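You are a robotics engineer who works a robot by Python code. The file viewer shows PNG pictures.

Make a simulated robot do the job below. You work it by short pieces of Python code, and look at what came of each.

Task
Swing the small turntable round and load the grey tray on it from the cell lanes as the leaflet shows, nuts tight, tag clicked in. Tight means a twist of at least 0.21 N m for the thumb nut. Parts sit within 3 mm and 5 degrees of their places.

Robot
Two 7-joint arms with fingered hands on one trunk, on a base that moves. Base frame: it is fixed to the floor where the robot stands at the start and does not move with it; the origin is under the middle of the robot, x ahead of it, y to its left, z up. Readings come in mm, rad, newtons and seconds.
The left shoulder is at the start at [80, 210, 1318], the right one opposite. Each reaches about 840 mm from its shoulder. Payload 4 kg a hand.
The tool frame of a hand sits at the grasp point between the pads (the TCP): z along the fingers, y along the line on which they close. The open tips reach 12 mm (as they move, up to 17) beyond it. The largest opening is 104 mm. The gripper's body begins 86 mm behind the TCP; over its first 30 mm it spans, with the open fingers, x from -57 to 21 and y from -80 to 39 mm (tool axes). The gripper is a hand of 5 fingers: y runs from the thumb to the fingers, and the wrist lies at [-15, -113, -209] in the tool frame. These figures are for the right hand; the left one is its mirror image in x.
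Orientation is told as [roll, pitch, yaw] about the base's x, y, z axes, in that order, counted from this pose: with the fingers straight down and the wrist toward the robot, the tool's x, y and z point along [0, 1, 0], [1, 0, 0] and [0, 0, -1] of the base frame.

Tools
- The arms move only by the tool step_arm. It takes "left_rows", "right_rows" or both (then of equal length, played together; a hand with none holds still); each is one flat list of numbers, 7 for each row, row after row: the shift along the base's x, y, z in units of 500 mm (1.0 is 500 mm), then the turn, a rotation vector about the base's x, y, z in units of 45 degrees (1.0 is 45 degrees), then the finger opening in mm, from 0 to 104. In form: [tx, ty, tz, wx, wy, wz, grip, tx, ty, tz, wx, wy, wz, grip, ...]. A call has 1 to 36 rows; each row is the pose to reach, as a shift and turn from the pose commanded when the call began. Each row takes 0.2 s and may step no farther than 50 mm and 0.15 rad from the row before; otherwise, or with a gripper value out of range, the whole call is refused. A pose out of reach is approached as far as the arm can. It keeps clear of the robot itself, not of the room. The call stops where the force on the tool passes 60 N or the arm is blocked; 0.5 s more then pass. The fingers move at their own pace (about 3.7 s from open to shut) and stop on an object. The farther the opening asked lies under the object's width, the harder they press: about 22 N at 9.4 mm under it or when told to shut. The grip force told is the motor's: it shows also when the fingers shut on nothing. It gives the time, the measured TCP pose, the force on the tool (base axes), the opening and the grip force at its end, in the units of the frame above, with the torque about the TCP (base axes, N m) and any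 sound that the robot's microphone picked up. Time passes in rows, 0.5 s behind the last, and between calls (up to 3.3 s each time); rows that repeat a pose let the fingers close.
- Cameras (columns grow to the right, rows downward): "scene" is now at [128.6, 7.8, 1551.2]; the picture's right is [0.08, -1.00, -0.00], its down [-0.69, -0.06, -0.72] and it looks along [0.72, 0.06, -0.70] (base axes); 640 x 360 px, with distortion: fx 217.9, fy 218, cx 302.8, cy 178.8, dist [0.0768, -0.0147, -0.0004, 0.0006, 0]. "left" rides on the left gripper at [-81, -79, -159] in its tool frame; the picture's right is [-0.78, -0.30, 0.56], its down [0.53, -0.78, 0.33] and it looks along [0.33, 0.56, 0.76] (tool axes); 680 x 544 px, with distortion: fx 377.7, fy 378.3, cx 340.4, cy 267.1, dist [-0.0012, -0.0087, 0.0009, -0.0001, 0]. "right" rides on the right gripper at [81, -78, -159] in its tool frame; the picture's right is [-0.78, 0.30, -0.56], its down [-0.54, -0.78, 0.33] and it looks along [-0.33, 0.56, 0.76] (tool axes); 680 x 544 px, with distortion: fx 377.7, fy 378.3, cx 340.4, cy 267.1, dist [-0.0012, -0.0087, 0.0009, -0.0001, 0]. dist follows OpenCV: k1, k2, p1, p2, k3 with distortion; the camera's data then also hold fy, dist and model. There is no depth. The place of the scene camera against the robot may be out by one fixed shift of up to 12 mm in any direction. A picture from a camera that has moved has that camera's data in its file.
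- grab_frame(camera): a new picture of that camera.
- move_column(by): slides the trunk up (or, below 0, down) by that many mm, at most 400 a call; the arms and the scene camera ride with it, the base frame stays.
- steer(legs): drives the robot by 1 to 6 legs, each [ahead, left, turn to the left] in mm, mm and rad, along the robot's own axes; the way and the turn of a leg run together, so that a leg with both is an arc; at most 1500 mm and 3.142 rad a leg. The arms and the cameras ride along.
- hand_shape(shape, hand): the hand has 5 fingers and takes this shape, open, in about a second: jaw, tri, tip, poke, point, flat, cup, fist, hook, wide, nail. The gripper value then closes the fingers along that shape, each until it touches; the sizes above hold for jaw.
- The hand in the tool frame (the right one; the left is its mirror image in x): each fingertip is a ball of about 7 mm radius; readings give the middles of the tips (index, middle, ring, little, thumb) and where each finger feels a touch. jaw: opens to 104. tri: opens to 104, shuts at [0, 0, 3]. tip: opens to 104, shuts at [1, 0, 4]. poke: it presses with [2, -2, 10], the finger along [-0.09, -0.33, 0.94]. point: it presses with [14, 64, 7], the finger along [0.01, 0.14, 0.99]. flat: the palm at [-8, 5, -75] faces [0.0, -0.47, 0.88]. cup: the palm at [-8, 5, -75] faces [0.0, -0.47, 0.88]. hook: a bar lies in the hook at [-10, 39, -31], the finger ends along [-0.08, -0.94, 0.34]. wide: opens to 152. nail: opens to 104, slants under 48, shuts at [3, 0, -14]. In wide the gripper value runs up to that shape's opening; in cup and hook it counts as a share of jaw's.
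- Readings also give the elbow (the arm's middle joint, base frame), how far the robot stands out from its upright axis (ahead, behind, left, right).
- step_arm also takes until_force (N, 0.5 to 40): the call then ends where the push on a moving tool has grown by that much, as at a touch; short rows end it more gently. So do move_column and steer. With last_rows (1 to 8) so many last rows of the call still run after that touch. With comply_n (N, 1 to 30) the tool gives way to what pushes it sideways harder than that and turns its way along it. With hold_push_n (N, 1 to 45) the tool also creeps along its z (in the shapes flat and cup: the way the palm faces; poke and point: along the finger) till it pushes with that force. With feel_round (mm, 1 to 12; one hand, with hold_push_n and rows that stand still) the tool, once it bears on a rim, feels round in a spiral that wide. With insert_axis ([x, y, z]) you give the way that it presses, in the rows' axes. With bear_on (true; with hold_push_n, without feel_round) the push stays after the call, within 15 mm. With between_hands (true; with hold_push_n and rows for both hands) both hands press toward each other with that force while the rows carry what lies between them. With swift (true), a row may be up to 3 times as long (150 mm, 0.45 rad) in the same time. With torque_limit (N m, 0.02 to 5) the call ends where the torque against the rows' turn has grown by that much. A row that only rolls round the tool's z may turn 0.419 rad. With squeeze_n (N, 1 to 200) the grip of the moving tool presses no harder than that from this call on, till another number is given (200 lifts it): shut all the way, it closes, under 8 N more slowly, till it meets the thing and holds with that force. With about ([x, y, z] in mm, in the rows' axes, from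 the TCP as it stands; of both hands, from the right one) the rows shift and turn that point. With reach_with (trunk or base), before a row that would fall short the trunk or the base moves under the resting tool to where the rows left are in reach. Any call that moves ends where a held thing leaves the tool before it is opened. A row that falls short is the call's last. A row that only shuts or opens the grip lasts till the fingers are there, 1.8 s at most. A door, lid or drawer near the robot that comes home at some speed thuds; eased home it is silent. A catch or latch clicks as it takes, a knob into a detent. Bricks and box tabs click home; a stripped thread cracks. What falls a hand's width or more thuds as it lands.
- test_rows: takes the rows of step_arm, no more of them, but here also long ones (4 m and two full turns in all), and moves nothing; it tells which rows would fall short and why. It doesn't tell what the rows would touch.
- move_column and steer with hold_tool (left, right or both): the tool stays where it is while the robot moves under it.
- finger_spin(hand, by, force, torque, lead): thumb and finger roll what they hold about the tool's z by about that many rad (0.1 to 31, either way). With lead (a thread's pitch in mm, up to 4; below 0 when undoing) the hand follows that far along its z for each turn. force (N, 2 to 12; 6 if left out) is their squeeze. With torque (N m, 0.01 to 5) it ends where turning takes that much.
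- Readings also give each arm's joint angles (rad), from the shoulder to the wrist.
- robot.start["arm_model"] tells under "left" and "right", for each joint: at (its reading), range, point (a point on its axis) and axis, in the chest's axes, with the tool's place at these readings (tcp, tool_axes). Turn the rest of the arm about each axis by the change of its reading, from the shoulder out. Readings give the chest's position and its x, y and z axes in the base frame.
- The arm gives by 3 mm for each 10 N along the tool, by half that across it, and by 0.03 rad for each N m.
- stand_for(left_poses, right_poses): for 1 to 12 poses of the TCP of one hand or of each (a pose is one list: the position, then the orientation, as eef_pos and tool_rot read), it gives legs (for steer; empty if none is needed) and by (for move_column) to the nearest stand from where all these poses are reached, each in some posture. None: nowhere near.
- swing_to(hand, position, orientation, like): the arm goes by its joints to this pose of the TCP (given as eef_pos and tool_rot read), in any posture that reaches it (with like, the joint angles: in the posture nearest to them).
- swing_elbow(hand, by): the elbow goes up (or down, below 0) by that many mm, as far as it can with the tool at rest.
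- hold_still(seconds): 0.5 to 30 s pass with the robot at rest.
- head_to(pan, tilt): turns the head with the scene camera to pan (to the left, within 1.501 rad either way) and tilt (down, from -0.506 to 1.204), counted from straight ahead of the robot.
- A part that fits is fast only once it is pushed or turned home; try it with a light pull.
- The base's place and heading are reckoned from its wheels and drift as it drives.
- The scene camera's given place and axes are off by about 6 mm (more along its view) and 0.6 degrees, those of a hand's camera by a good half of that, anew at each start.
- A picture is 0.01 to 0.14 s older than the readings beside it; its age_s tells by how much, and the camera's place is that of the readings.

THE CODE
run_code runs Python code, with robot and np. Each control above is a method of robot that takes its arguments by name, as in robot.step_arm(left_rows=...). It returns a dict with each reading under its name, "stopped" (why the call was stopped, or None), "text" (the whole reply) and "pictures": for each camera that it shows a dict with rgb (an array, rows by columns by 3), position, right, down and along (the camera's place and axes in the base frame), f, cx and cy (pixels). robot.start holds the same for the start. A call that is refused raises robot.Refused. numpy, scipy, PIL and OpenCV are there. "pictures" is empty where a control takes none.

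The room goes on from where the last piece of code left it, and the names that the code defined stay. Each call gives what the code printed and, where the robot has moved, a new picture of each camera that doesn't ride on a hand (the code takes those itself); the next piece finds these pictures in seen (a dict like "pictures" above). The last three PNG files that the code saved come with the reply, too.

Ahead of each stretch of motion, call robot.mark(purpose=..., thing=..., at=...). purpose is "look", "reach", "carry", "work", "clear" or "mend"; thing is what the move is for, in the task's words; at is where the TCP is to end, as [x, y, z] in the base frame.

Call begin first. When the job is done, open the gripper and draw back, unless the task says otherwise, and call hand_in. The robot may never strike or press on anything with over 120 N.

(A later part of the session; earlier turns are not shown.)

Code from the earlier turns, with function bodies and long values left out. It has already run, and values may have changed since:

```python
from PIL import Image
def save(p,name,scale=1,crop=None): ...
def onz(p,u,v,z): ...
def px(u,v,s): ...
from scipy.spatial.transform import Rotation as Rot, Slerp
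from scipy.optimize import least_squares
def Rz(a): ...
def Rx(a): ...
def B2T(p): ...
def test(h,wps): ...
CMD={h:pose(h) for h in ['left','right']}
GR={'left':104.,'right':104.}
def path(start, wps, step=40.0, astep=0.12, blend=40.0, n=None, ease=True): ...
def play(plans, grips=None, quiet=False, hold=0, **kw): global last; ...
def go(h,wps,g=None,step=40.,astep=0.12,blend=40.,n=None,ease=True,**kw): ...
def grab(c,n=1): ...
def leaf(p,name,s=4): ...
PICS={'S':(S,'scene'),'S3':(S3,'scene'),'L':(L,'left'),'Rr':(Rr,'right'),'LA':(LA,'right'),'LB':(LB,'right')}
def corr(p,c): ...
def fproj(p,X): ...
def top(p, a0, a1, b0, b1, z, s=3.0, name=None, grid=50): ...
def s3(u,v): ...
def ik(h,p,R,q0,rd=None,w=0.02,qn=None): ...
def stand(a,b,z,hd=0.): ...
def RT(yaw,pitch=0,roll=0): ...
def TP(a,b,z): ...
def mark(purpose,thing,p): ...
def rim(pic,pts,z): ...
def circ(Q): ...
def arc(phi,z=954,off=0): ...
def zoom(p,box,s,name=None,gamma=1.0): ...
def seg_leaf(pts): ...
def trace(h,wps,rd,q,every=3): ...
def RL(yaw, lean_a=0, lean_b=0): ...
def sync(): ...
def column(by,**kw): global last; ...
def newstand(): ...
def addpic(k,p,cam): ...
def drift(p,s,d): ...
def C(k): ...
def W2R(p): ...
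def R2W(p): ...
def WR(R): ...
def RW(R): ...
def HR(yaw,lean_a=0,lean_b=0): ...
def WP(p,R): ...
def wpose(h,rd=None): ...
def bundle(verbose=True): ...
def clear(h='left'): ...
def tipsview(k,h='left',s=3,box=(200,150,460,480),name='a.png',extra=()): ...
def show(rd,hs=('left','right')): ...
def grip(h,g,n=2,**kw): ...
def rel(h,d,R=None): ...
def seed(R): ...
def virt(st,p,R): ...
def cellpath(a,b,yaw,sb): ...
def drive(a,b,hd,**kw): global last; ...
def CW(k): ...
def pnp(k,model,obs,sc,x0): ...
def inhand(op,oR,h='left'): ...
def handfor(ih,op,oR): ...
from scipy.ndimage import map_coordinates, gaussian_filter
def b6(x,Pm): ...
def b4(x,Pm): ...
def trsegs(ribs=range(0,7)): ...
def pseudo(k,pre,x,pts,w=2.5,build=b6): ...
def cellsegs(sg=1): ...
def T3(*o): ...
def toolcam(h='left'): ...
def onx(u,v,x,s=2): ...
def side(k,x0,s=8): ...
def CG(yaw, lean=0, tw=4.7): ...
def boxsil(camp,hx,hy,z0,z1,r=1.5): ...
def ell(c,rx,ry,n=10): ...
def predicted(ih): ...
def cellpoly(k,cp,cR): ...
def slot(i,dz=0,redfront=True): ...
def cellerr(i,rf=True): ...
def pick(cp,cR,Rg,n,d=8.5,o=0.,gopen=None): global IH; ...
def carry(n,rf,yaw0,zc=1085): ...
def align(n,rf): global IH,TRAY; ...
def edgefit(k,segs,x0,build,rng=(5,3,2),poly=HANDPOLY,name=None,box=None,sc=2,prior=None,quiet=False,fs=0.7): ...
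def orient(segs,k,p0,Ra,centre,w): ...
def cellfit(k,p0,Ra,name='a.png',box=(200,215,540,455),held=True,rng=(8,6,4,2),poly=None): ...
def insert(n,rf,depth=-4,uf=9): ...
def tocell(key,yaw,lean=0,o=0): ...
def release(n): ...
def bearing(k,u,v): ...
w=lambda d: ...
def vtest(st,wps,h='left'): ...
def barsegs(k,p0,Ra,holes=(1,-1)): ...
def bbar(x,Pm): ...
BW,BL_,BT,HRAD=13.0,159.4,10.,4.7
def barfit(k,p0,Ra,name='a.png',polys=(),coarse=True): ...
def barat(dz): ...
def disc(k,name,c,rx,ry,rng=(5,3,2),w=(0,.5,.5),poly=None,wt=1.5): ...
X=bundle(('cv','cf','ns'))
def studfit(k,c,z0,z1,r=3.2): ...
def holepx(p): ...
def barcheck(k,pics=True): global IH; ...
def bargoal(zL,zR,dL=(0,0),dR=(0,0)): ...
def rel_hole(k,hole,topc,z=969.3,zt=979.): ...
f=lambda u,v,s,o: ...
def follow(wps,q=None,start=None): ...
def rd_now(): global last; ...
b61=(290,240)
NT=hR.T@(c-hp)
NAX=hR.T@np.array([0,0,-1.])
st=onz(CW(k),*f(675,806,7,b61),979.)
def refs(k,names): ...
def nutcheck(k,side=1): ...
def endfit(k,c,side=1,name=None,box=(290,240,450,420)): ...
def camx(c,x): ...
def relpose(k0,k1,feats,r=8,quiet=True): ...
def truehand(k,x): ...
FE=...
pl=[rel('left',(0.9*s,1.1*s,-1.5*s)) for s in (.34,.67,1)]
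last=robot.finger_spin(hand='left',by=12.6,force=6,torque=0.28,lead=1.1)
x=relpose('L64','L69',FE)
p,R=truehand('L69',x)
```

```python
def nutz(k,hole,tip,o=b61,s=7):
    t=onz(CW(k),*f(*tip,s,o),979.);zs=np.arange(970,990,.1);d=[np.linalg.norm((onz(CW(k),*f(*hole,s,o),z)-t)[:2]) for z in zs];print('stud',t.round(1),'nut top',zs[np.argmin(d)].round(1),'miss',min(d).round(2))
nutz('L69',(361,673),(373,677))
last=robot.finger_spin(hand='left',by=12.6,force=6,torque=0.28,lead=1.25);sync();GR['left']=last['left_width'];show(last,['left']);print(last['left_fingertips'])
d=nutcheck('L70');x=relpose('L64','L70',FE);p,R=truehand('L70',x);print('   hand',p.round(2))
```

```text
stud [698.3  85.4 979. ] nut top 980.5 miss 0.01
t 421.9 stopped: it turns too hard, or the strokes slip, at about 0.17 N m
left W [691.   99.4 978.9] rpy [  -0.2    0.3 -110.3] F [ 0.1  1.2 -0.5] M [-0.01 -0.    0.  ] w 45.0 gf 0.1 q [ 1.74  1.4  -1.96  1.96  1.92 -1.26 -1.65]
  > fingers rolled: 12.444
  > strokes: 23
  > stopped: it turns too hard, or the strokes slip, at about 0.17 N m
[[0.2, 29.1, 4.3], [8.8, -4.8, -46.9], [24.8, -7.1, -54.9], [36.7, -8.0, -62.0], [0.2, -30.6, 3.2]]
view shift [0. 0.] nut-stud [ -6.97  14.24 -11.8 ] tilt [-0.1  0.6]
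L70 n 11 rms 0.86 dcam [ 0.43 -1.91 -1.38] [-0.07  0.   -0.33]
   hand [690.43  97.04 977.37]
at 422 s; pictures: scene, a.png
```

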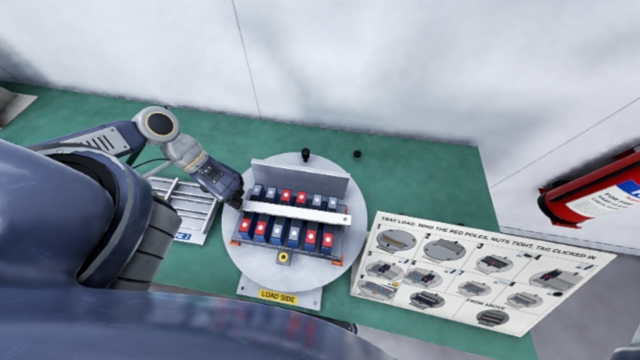

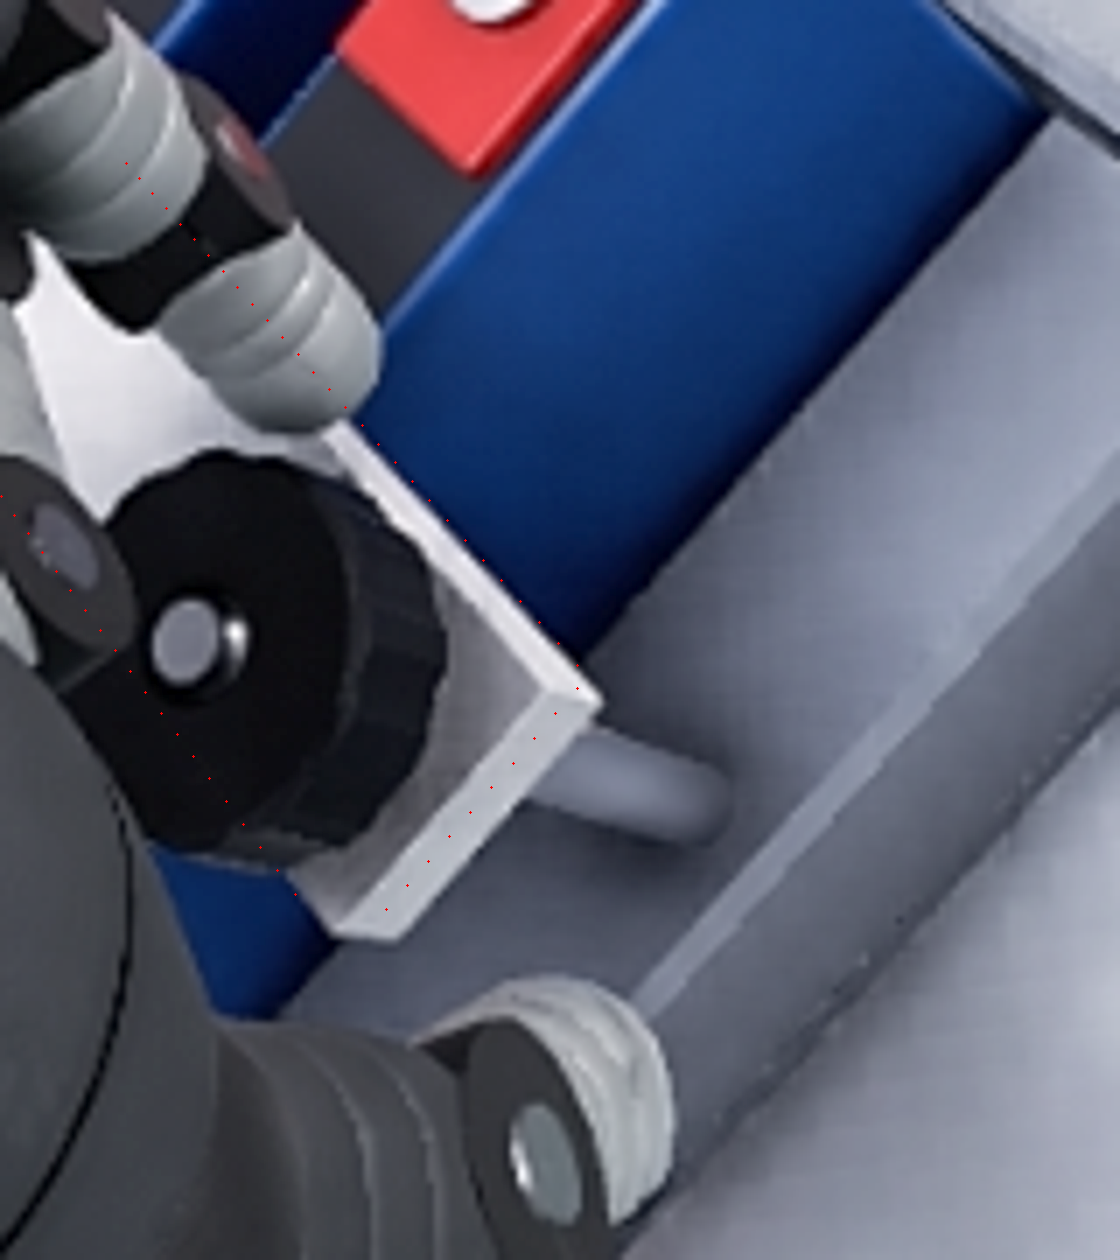

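```python
addpic('S70',grab('scene',10),'scene')
a=zoom(PICS['S59'][0],(210,140,380,310),4);b=zoom(PICS['S70'][0],(210,140,380,310),4)
Image.fromarray(np.hstack([a,b])).save('c.png');save(PICS['L70'][0],'l.png',2)
nutz('L70',(212,650),(187,641))
print(last['text'])
```

```text
stud [700.3  85.4 979. ] nut top 975.8 miss 0.07
t: 421.9
left_eef_pos: [701.9, -87.9, 978.9]
left_tool_rot: [-0.003, 0.006, -2.205]
left_wrist_force: [0.4, 1.1, -0.5]
left_ft_torque: [-0.01, 0.0, 0.0]
left_width: 45.0
left_grip_force: 0.1
left_shape: tip
left_fingertips: [[0.2, 29.1, 4.3], [8.8, -4.8, -46.9], [24.8, -7.1, -54.9], [36.7, -8.0, -62.0], [0.2, -30.6, 3.2]]
left_joint angles: [1.742, 1.403, -1.965, 1.963, 1.925, -1.265, -1.646]
left_elbow: [581.7, 209.3, 1266.3]
right_eef_pos: [602.2, -1083.5, 1139.0]
right_tool_rot: [0.001, 0.003, -0.976]
right_wrist_force: [-1.0, -0.9, 0.3]
right_ft_torque: [0.01, 0.01, -0.01]
right_width: 0.0
right_grip_force: 0.2
right_shape: point
right_fingertips: [[14.6, 62.6, 0.2], [-9.2, -7.2, -57.0], [-25.3, -9.8, -62.0], [-36.8, -9.1, -67.4], [17.1, 30.9, -27.2]]
right_joint angles: [0.728, 1.403, 0.157, 0.476, 0.019, -1.251, -0.288]
right_elbow: [441.5, -727.5, 1242.4]
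trunk travel left (down, up): [-686.0, 154.0]
robot x, y, heading: [349.2, -234.3, -0.462]
stands out: [674.0, 270.0, 564.0, 715.0]
chest position: [352.7, -234.9, 1311.8]
chest axes: [[0.8964, -0.4433, -0.0019], [0.4433, 0.8964, 0.0003], [0.0016, -0.0011, 1.0]]
head pan, tilt: [0.353, 1.049]
fingers rolled: 12.444
strokes: 23
stopped: it turns too hard, or the strokes slip, at about 0.17 N m
at 422 s; pictures: c.png, l.png
```

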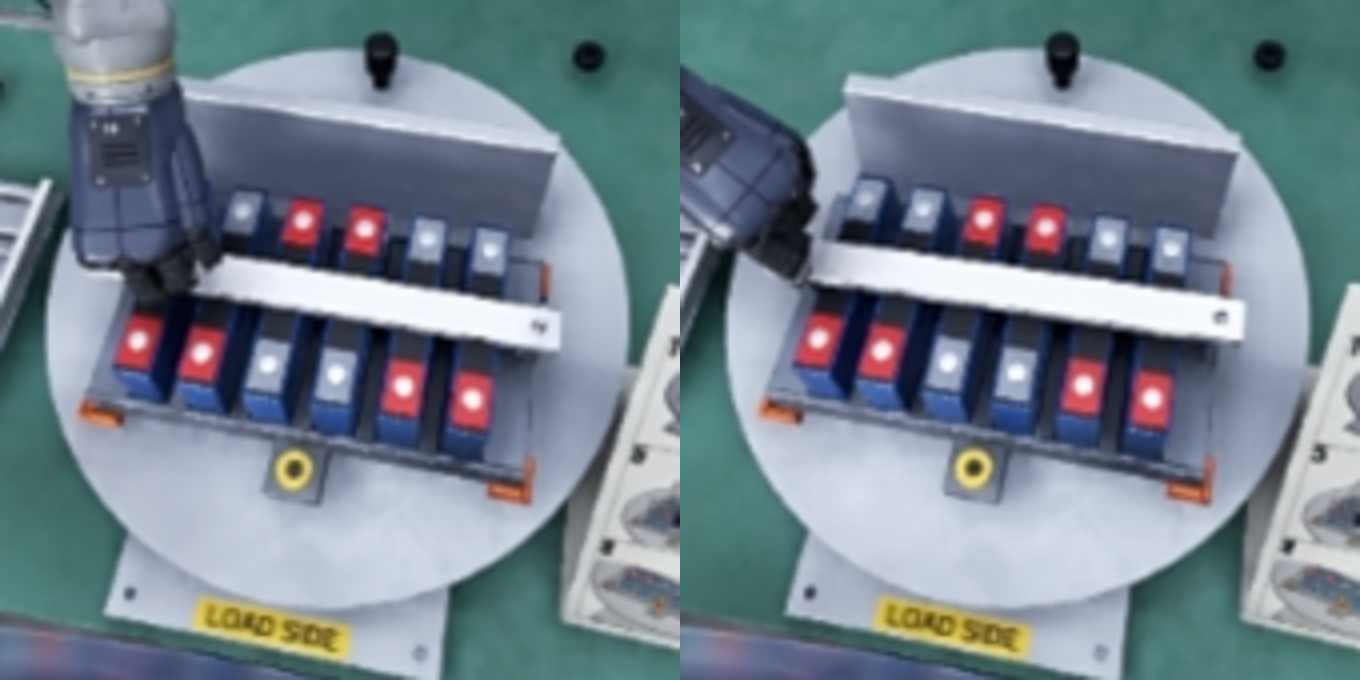

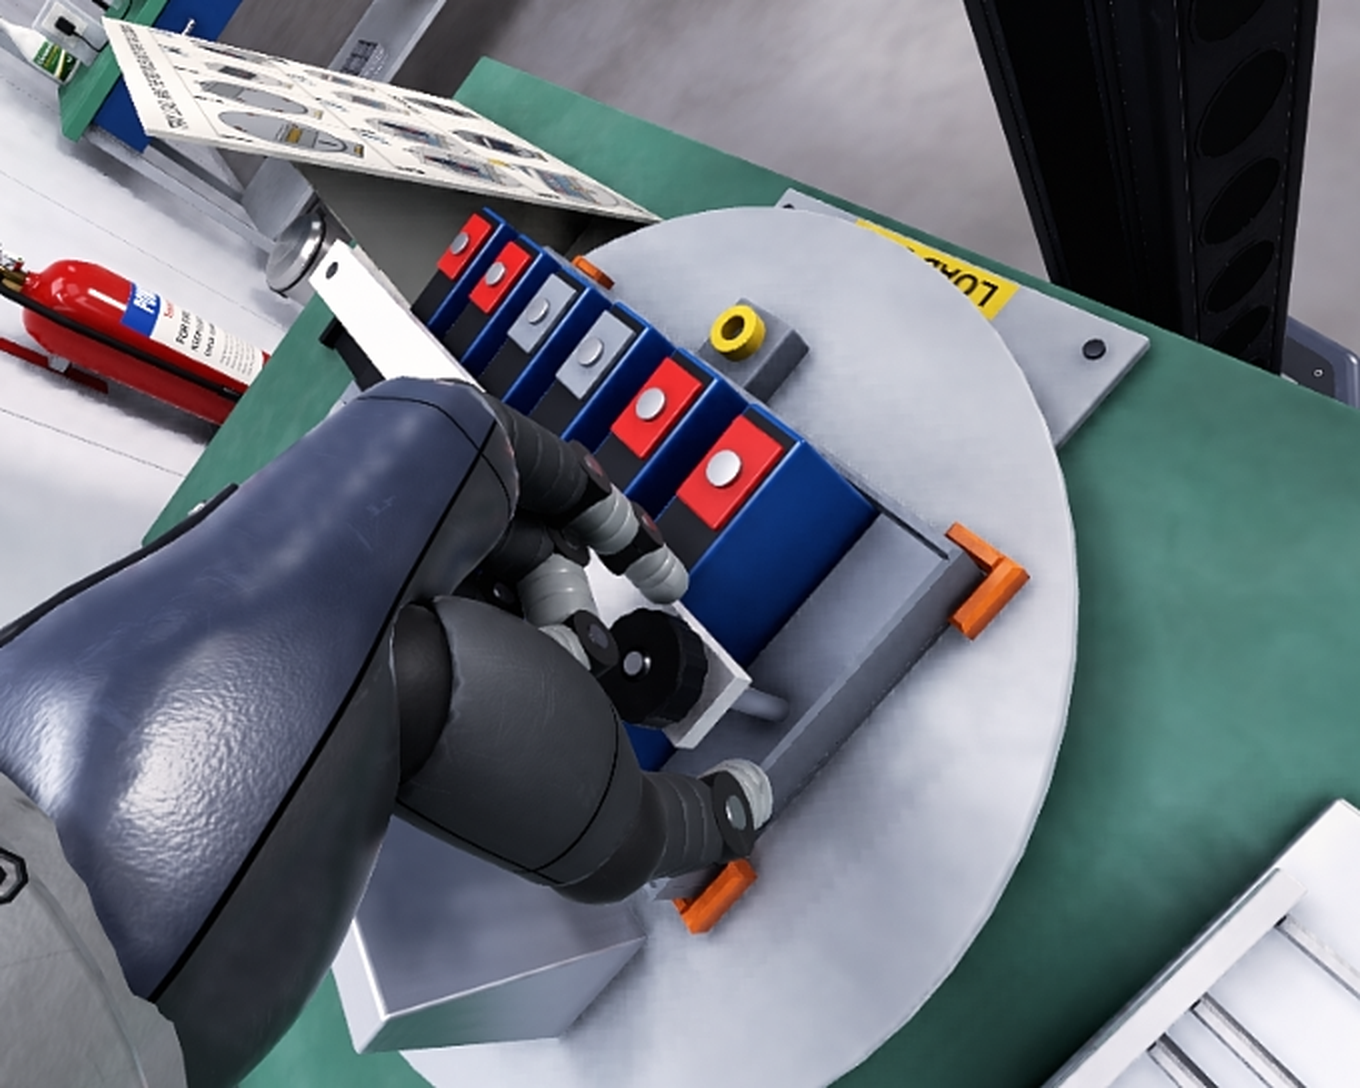

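```python
k='L70'
zoom(PICS[k][0],(140,105,230,195),12,'a.png',.8);zoom(PICS['S70'][0],(300,195,370,255),14,'b.png')
for z in (970,975,980,985,990,995): print(z,onz(CW(k),*px(331,269,2),z).round(1))
for P in [(695.8,-206.3,979),(695.8,-206.3,965),(695.8,-206.3,950)]: print((fproj(CW(k),np.array(P))[0]-[140,105]+.5)*12,(fproj(CW('S70'),np.array(P))[0]-[300,195]+.5)*14)
for n in ('cf5','cf6'): print(n,disc(k,None,B2T(X[n]),5.7,5.7,poly=np.array([(0,540),(3,540),(0,543)])))
```

```text
970 [ 700.9 -245.9  970. ]
975 [ 699.2 -232.3  975. ]
980 [ 697.4 -218.8  980. ]
985 [ 695.6 -205.2  985. ]
990 [ 693.9 -191.6  990. ]
995 [ 692.1 -178.1  995. ]
[368.842 397.381] [637.36  357.777]
[514.31  492.814] [625.09 382.79]
[661.682 589.52 ] [612.52  408.439]
cf5 [0.553 0.51  1.026]
cf6 [-0.035  2.668  1.033]
at 422 s; pictures: a.png, b.png
```

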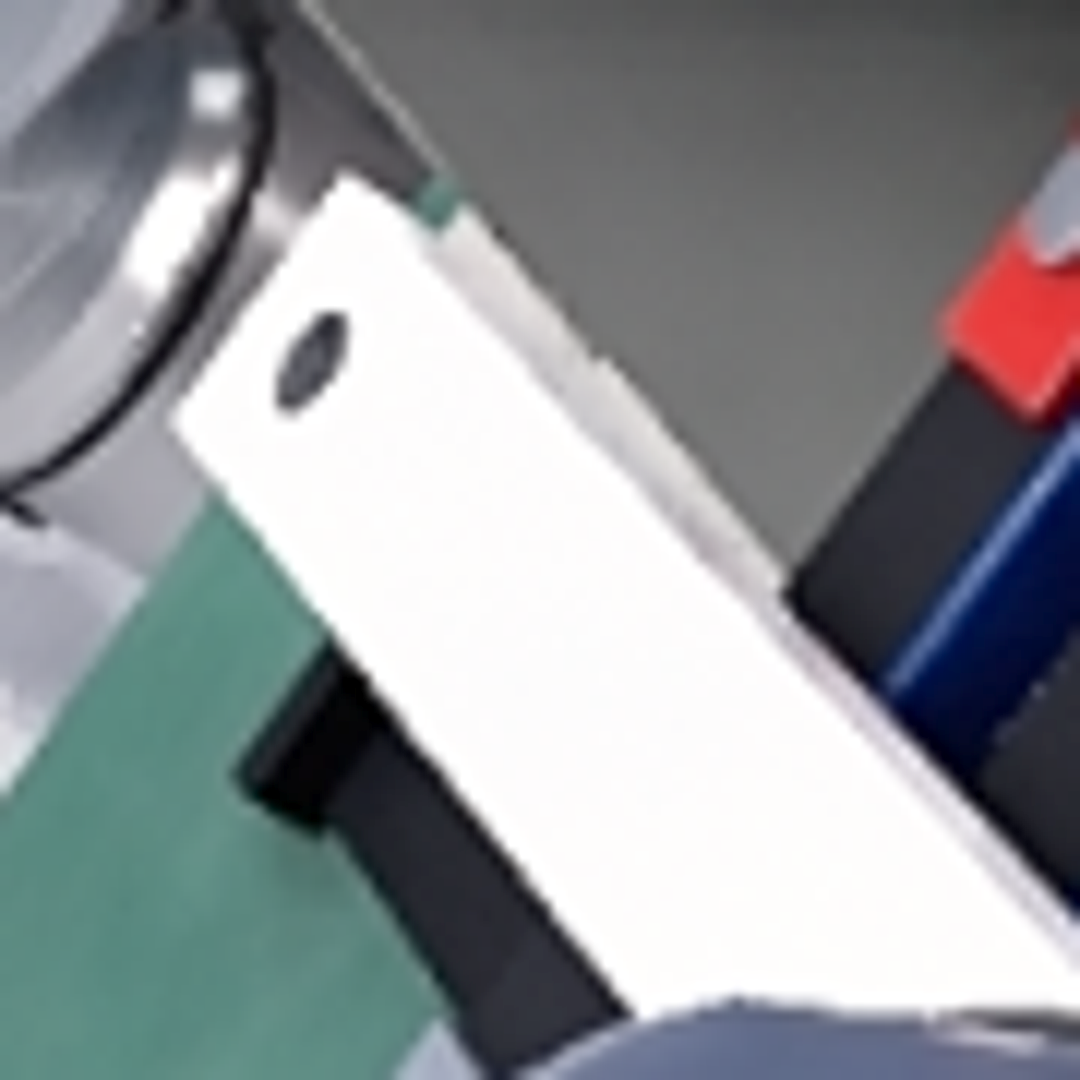

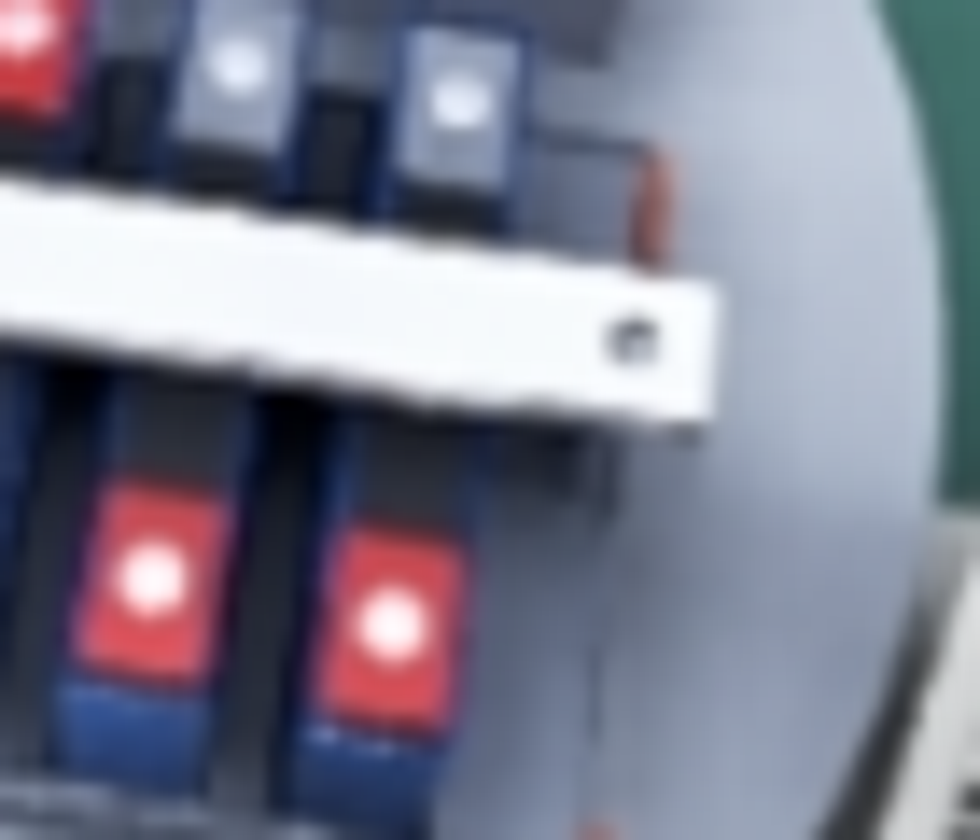

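```python
sync()
SL=np.array([698.6,85.2])
print(test('left',[WP((*SL,1005),HR(-150)),WP((*SL,1005),HR(-200)),WP((*SL,976),HR(-200)),WP((*SL,976),HR(-150)),WP((*SL,976),HR(-105))]))
for y in (-220,-200,-180): print(y,follow([WP((*SL,1005),HR(-150)),WP((*SL,976),HR(y))],q=np.array(last['left_joint angles'])))
hp,hR=wpose('left')
mark('mend','thumb nut',W2R((*SL,976)))
rd=go('left',[WP(hp+[0,0,24],hR),WP((*SL,1006),HR(-135)),WP((*SL,1006),HR(-200))],g=80,step=15,astep=.14,blend=8)
last=robot.hand_shape(shape='tri',hand='left');GR['left']=104;show(last,['left']);print(last['left_fingertips'])
addpic('L71',grab('left',4),'left');save(PICS['L71'][0],'l.png',2)
```

```text
every row is in reach
left fingertips at the last pose, as now bent (base frame): [[691.0, -129.0, 972.0], [715.0, -105.0, 1023.0], [731.0, -110.0, 1031.0], [742.0, -116.0, 1038.0], [722.0, -77.0, 973.0]]
-220 (array([ 0.947,  1.467, -2.028,  1.962,  1.624, -1.749, -2.601]), np.float64(0.16), np.float64(0.0))
-200 (array([ 1.046,  1.445, -1.987,  1.892,  1.735, -1.713, -2.437]), np.float64(0.16), np.float64(0.0))
-180 (array([ 1.161,  1.425, -1.958,  1.851,  1.822, -1.652, -2.266]), np.float64(0.16), np.float64(0.0))
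t 425.5 stopped: None
left W [ 698.1   84.8 1006.5] rpy [  0.1  -0.2 160.3] F [ 0.3 -0.4  0.8] M [-0.03 -0.01 -0.02] w 81.1 gf 0.0 q [ 1.07  1.53 -1.93  1.95  1.82 -1.74 -2.42]
t 426.4 stopped: None
left W [ 698.2   84.8 1006.5] rpy [  0.1  -0.2 160.3] F [0.6 0.2 0.2] M [-0.02  0.03  0.01] w 94.5 gf 0.0 q [ 1.07  1.53 -1.93  1.95  1.82 -1.74 -2.42]
[[-8.5, 58.2, 2.6], [8.3, 51.5, 4.9], [24.8, -7.1, -54.9], [36.7, -8.0, -62.0], [0.2, -59.0, 1.2]]
at 428 s; pictures: scene, l.png
```

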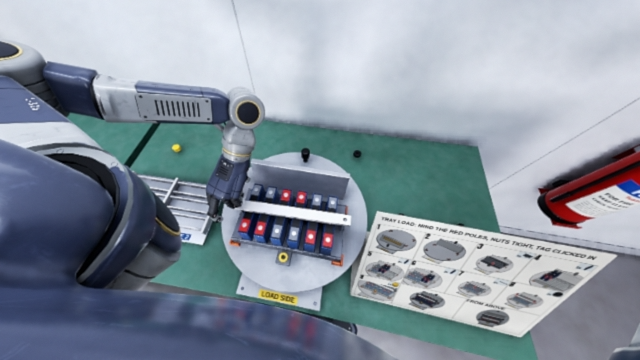

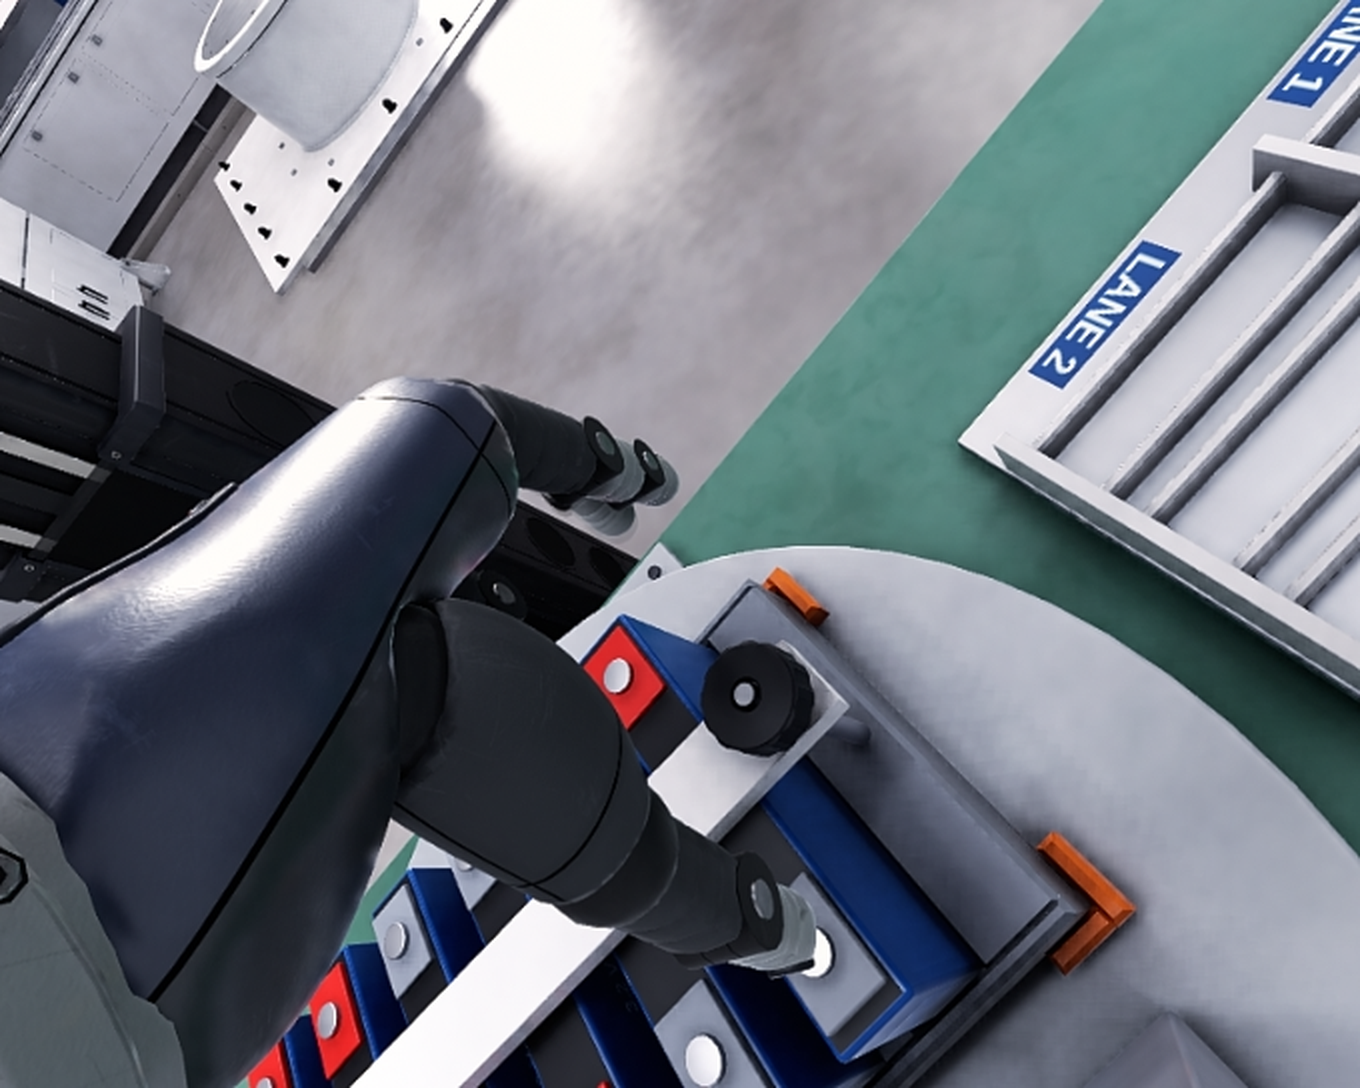

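```python
def studtop(k,c):
    x=disc(k,None,np.r_[c,979.],2.9,2.9,rng=(5,3,2),w=(.33,.33,.33),poly=np.array([(0,540),(3,540),(0,543)]));s=np.r_[c+x[:2],979.]
    hp,hR=wpose('left');print('stud',s.round(2),'r',(2.9*x[2]).round(2),'in tool',(hR.T@(s-hp)).round(2));return s
print(onz(CW('L71'),*px(743,692,2),979))
s=studtop('L71',SL)
RT=HR(-200);NC=np.array([0,.8,0])
pl=path(CMD['left'],[WP(np.r_[s[:2],976.5]-RT@NC,RT)],step=3.6);print(len(pl))
rd=play({'left':pl},{'left':38});print(last['left_fingertips'],last.get('left_touch'))
addpic('L72',grab('left',4),'left');zoom(PICS['L72'][0],(290,240,450,420),7,'b.png',.7);s=studtop('L72',SL)
```

```text
[699.353  85.341 979.   ]
stud [699.83  85.12 979.  ] r 3.06 in tool [-0.87 -1.47 27.49]
11
t 432.1 stopped: None
left W [700.   83.8 977. ] rpy [  0.1  -0.2 160.3] F [-0.6 -0.6  0.5] M [-0.04  0.03 -0.01] w 38.6 gf 0.1 q [ 1.05  1.46 -2.    1.9   1.75 -1.7  -2.44]
[[-9.1, 25.2, 3.8], [9.3, 25.9, 3.6], [24.8, -7.1, -54.9], [35.6, -8.4, -62.0], [-0.1, -27.1, 3.0]] None
stud [699.58  86.05 979.  ] r 2.96 in tool [-2.01  1.18 -2.  ]
at 432 s; pictures: scene, b.png
```

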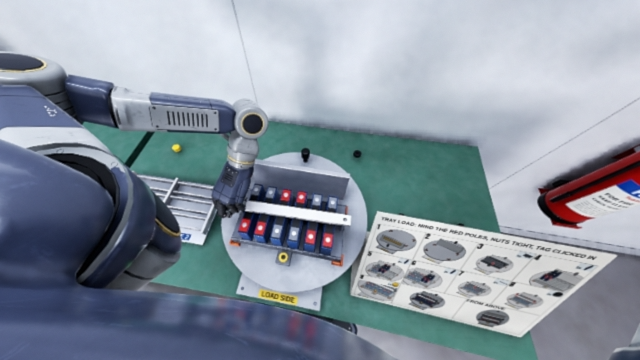

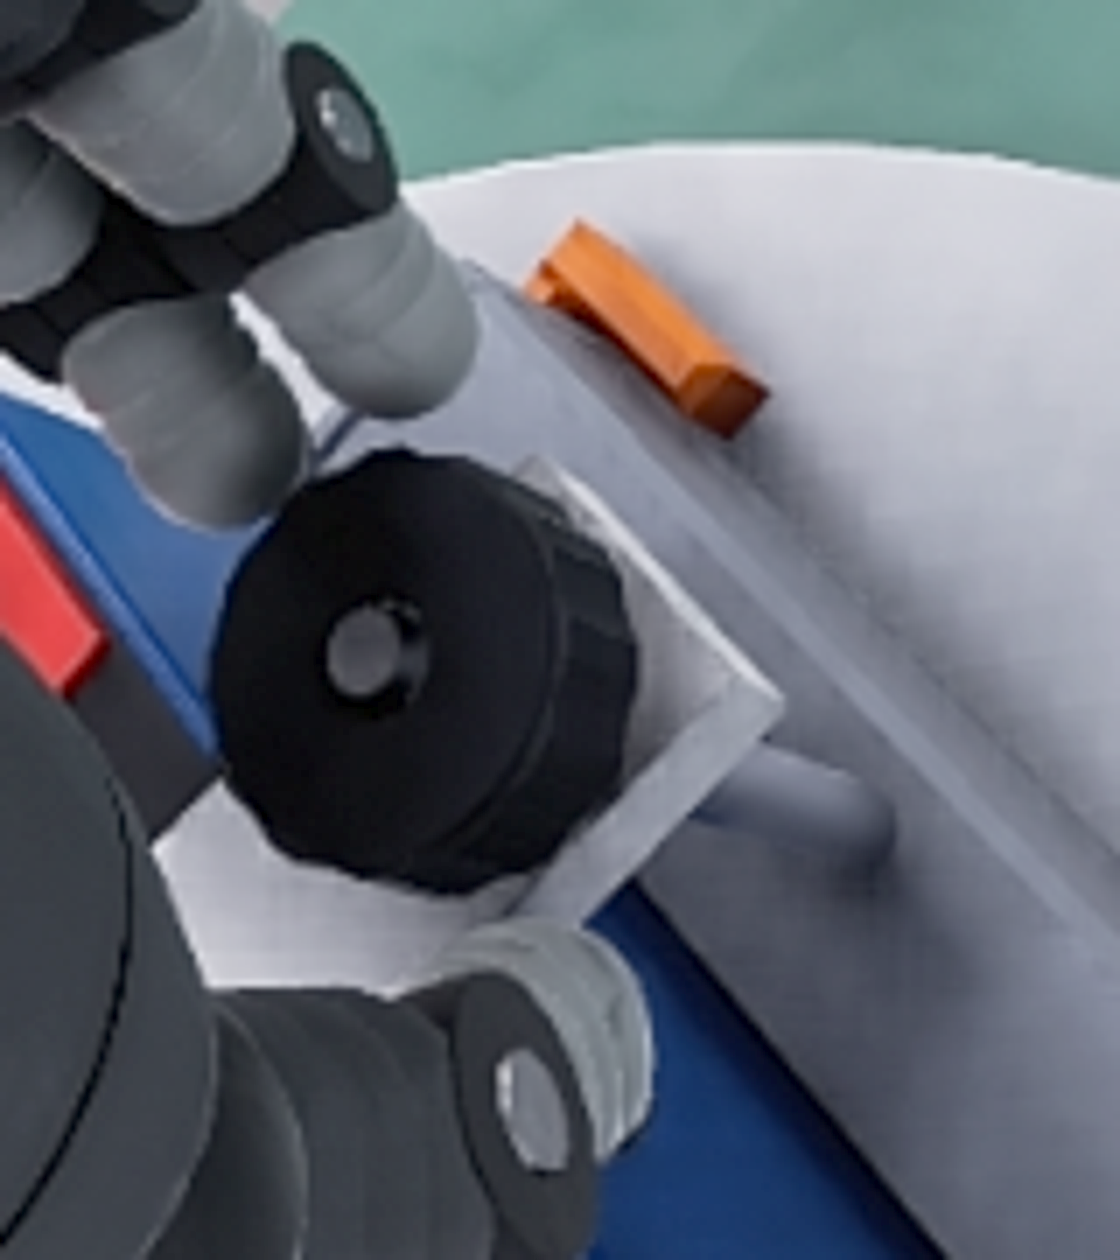

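```python
sync();hp,hR=wpose('left')
d=hR@np.array([-1.7,.5,.7])
rd=play({'left':[rel('left',d*.6),rel('left',d),rel('left',d),rel('left',d)]},{'left':[38,34,10,10]},squeeze_n=200)
print(last['left_fingertips'],last.get('left_touch'))
addpic('L73',grab('left',4),'left');zoom(PICS['L73'][0],(290,240,450,420),7,'b.png',.7);s=studtop('L73',SL)
```

```text
t 434.2 stopped: None
left W [701.2  85.4 975.8] rpy [  0.1  -0.2 160.3] F [ 1.1 -1.2 -0.1] M [-0.01  0.01 -0.04] w 21.7 gf 14.9 q [ 1.05  1.46 -2.    1.9   1.74 -1.7  -2.44]
  > left_mean force: [0.71, -1.17, 0.24]
  > left_touch: [[-7.0, 12.9, 4.1], [7.0, 14.3, 4.1], -, -, [-1.1, -14.0, 3.8]]
  > right_mean force: [0.27, -0.21, 0.05]
[[-9.0, 18.0, 4.0], [9.3, 17.3, 4.3], [25.0, -7.3, -61.9], [34.7, -6.7, -68.5], [0.4, -18.6, 3.5]] [[-7.0, 12.9, 4.1], [7.0, 14.3, 4.1], None, None, [-1.1, -14.0, 3.8]]
stud [699.34  85.57 979.  ] r 3.0 in tool [ 0.44  1.85 -3.19]
at 434 s; pictures: scene, b.png
```

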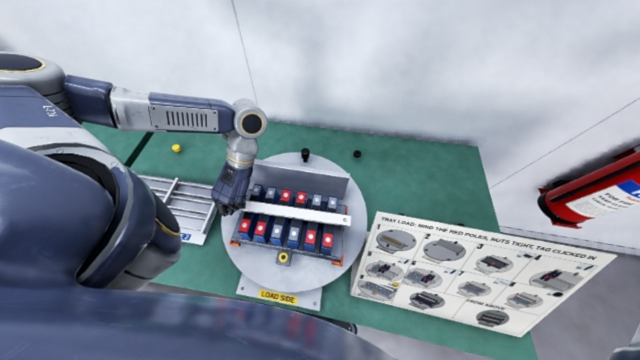

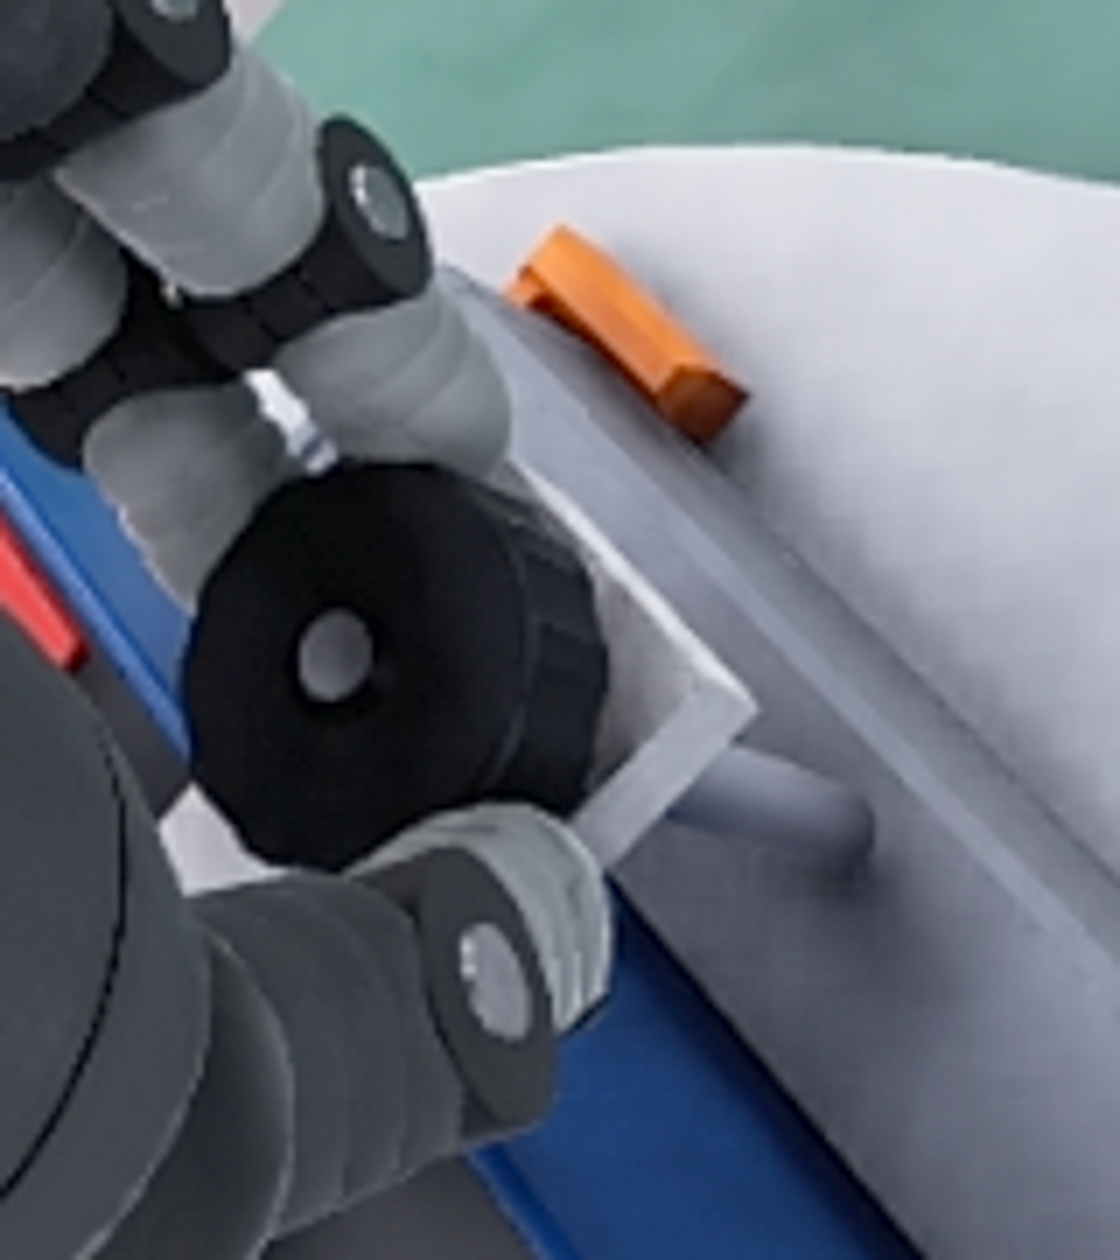

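```python
def turnplan(deg,nc=(0,1.2,0),step=6.,dz=0.,start=None):
    p0,Ra=start or CMD['left'];c=p0+Ra@np.array(nc);n=max(2,int(np.ceil(abs(deg)/step))+1);v=np.ones(n);v[0]=v[-1]=.5;s=np.cumsum(v)/v.sum();out=[]
    for t in s:
        R=Rz(np.radians(deg*t))@Ra;out.append((c-R@np.array(nc)+[0,0,dz*t],R))
    return out
def barheight(k,name=None):
    # height of the bar's top at b=-170 and b=-40 from the head camera, against picture S59 (flat)
    out=[]
    for b in (-170,-127,-82):
        v=[]
        for kk in ('S59',k):
            I=PICS[kk][0]['rgb'].astype(float).mean(2);aa=np.arange(630,770,.25);pr=0
            for db in np.arange(-6,6.1,1):
                u=fproj(CW(kk),np.c_[aa,0*aa+b+db,0*aa+963.7]);pr=pr+map_coordinates(I,[u[:,1],u[:,0]],order=3)/13
            m=(aa>672)&(aa<724);w=np.clip(pr-130,0,60)*m;c=(w*aa).sum()/w.sum()
            ref=[]
            for a0 in (644,747):
                m=abs(aa-a0)<8;w=np.clip(pr-pr[m].min()-.4*(pr[m].max()-pr[m].min()),0,None)*m;ref.append((w*aa).sum()/w.sum())
            v.append(c-np.mean(ref))
        cam=CW(k)['position'];out.append(round(float((v[1]-v[0])*(cam[2]-964)/(697-cam[0])),1))
    print('bar lift at b=-170,-127,-82:',out);return out
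barheight('S70')
sync()
rd=play({'left':turnplan(92,dz=.5)},torque_limit=0.6)
print(last['left_fingertips'],last.get('left_touch'))
addpic('L74',grab('left',4),'left');save(PICS['L74'][0],'l.png',2);s=studtop('L74',SL)
addpic('S74',grab('scene',8),'scene');barheight('S74')
```

```text
bar lift at b=-170,-127,-82: [11.5, 12.5, 7.8]
t 438.1 stopped: None
left W [700.4  88.2 976.1] rpy [   0.1   -0.2 -107.6] F [-2.4 -0.9  1.2] M [-0.02  0.03 -0.05] w 20.8 gf 21.9 q [ 1.7   1.4  -1.98  1.96  1.94 -1.21 -1.6 ]
  > left_touch: [[-7.7, 14.2, 4.5], [6.5, 14.0, 3.7], -, -, [-1.0, -13.8, 2.9]]
[[-9.0, 18.0, 4.0], [9.3, 17.3, 4.3], [25.5, -4.6, -66.4], [36.7, -6.7, -70.3], [-1.6, -18.3, 2.8]] [[-7.7, 14.2, 4.5], [6.5, 14.0, 3.7], None, None, [-1.0, -13.8, 2.9]]
stud [699.7   86.11 979.  ] r 3.03 in tool [-0.01  2.25 -2.89]
bar lift at b=-170,-127,-82: [5.5, 6.2, 4.8]
at 438 s; pictures: scene, l.png
```

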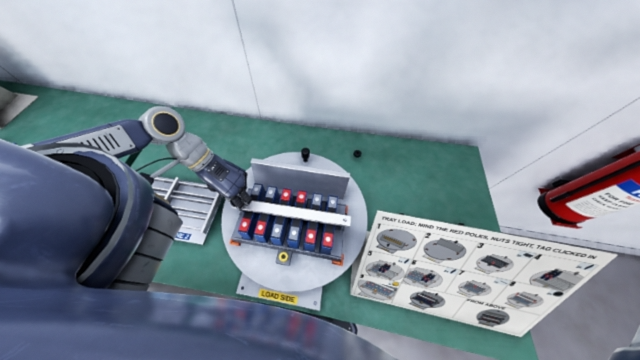

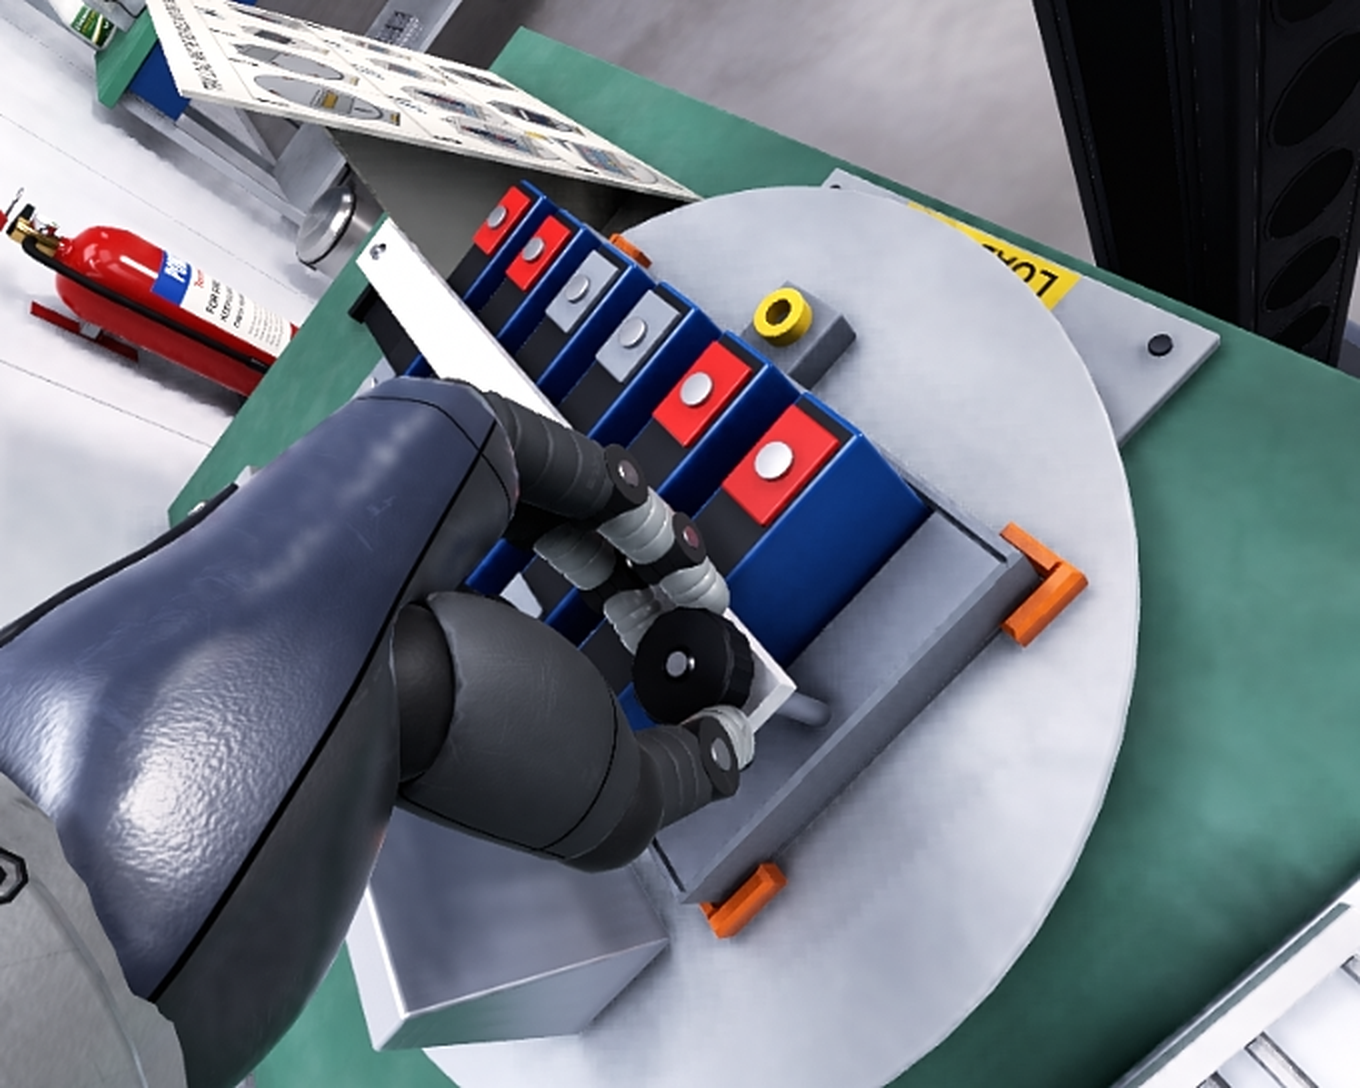

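```python
NOP=np.array([(0,540),(3,540),(0,543)])
def rightend(k,z0):
    def bld(x,Pm):
        t=-(x[1]-963.7)/268;return Pm@(Rz(np.radians(-.5))@Rx(t)).T+[695.8+x[0],-206.3,x[1]]
    sg=orient([(np.array([-BW,-14,0.]),np.array([BW,-14,0.]),0),(np.array([BW,-14,0.]),np.array([BW,60,0.]),0)],k,np.array([695.8,-206.3,z0]),np.eye(3),(0,10,0),(.33,.33,.33))
    x=edgefit(k,sg+sg[:1]*2,[0,z0],bld,rng=(7,4,2,1.5),poly=NOP,quiet=True)
    print(k,'right end da,z',x.round(2),[disc(k,None,B2T(X[n]),5.7,5.7,poly=NOP).round(1) for n in ('cf5','cf6')]);return x
rightend('L70',985);rightend('L74',977)
zoom(PICS['L74'][0],(160,95,250,185),12,'a.png',.8);
```

```text
L70 right end da,z [  0.31 984.48] [array([0.6, 0.5, 1. ]), array([-0. ,  2.7,  1. ])]
L74 right end da,z [  0.56 976.57] [array([0.5, 0.7, 1. ]), array([0. , 2.6, 1. ])]
at 438 s; pictures: a.png
```

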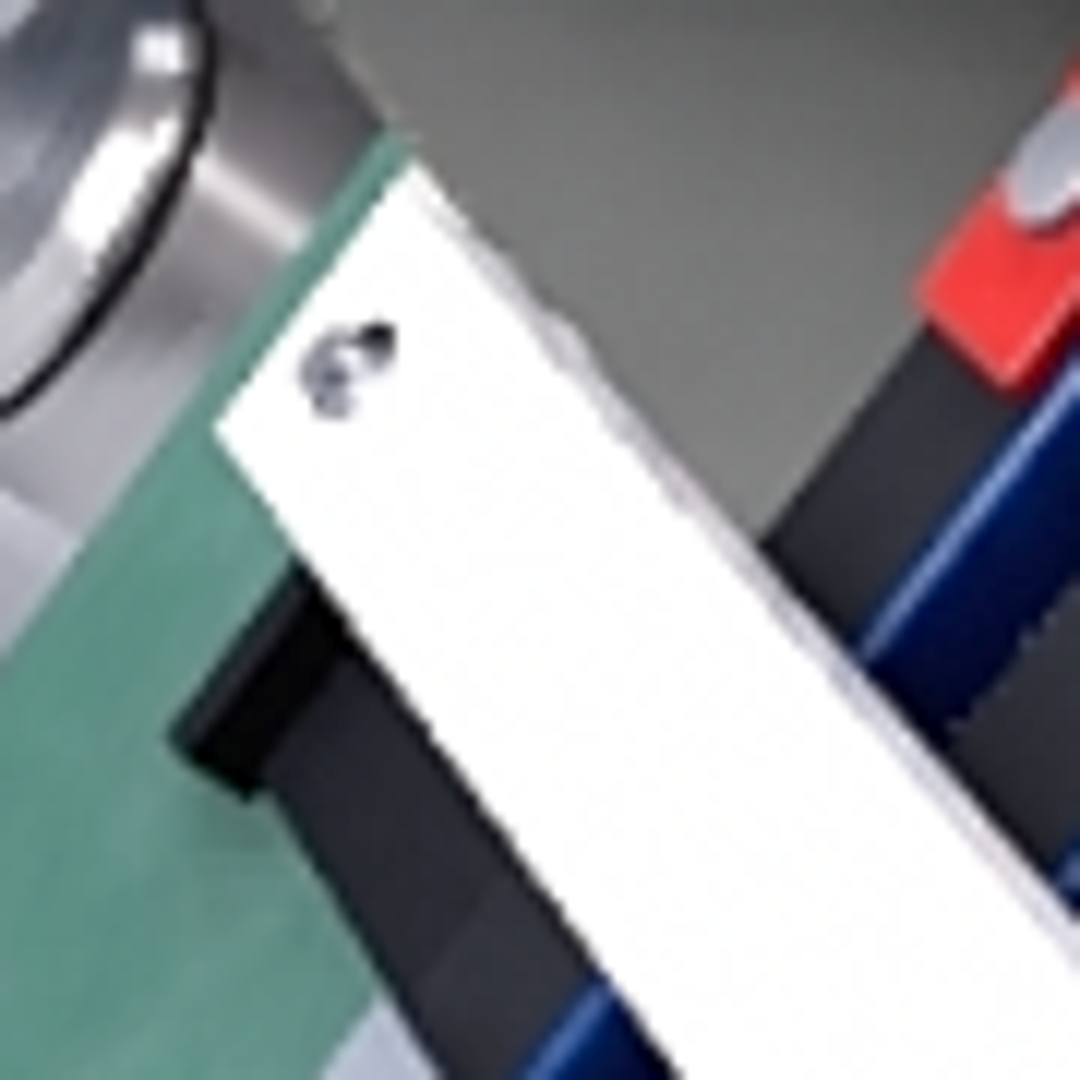

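```python
def restroke(back,fwd,nc=(0,1.8,0),dz=0.,gopen=35,gshut=10,shift=(0,0,0),step=7,**kw):
    p0,Ra=CMD['left'];st_=(p0+WR(np.array(shift,float)),Ra)
    b=turnplan(back,nc,step=8.4,start=st_);fw=turnplan(fwd,nc,step=step,dz=dz,start=b[-1]) if fwd else []
    pl=[CMD['left']]+b+[b[-1]]+fw;g=[gopen]*(1+len(b))+[gshut]*(1+len(fw))
    return play({'left':pl},{'left':g},**kw)
rd=restroke(-92,92,dz=.3,gshut=15,shift=(-.4,-.2,0))
addpic('L75',grab('left',4),'left');s=studtop('L75',SL);rightend('L75',968)
zoom(PICS['L75'][0],(160,95,250,185),12,'a.png',.8);
```

```text
t 446.1 stopped: None
left W [700.5  87.8 976.6] rpy [  -0.2   -0.2 -108. ] F [ 0.4 -0.4  1.1] M [ 0.    0.   -0.01] w 20.6 gf 13.5 q [ 1.7   1.41 -1.98  1.96  1.94 -1.21 -1.6 ]
  > left_touch: [[-6.7, 12.6, 4.0], [7.2, 12.6, 3.8], -, -, [-0.7, -14.2, 3.4]]
stud [699.25  88.02 979.  ] r 3.02 in tool [-1.3   0.16 -2.4 ]
L75 right end da,z [  0.98 969.02] [array([1. , 4.4, 1. ]), array([0.3, 6.8, 1. ])]
at 446 s; pictures: scene, a.png
```

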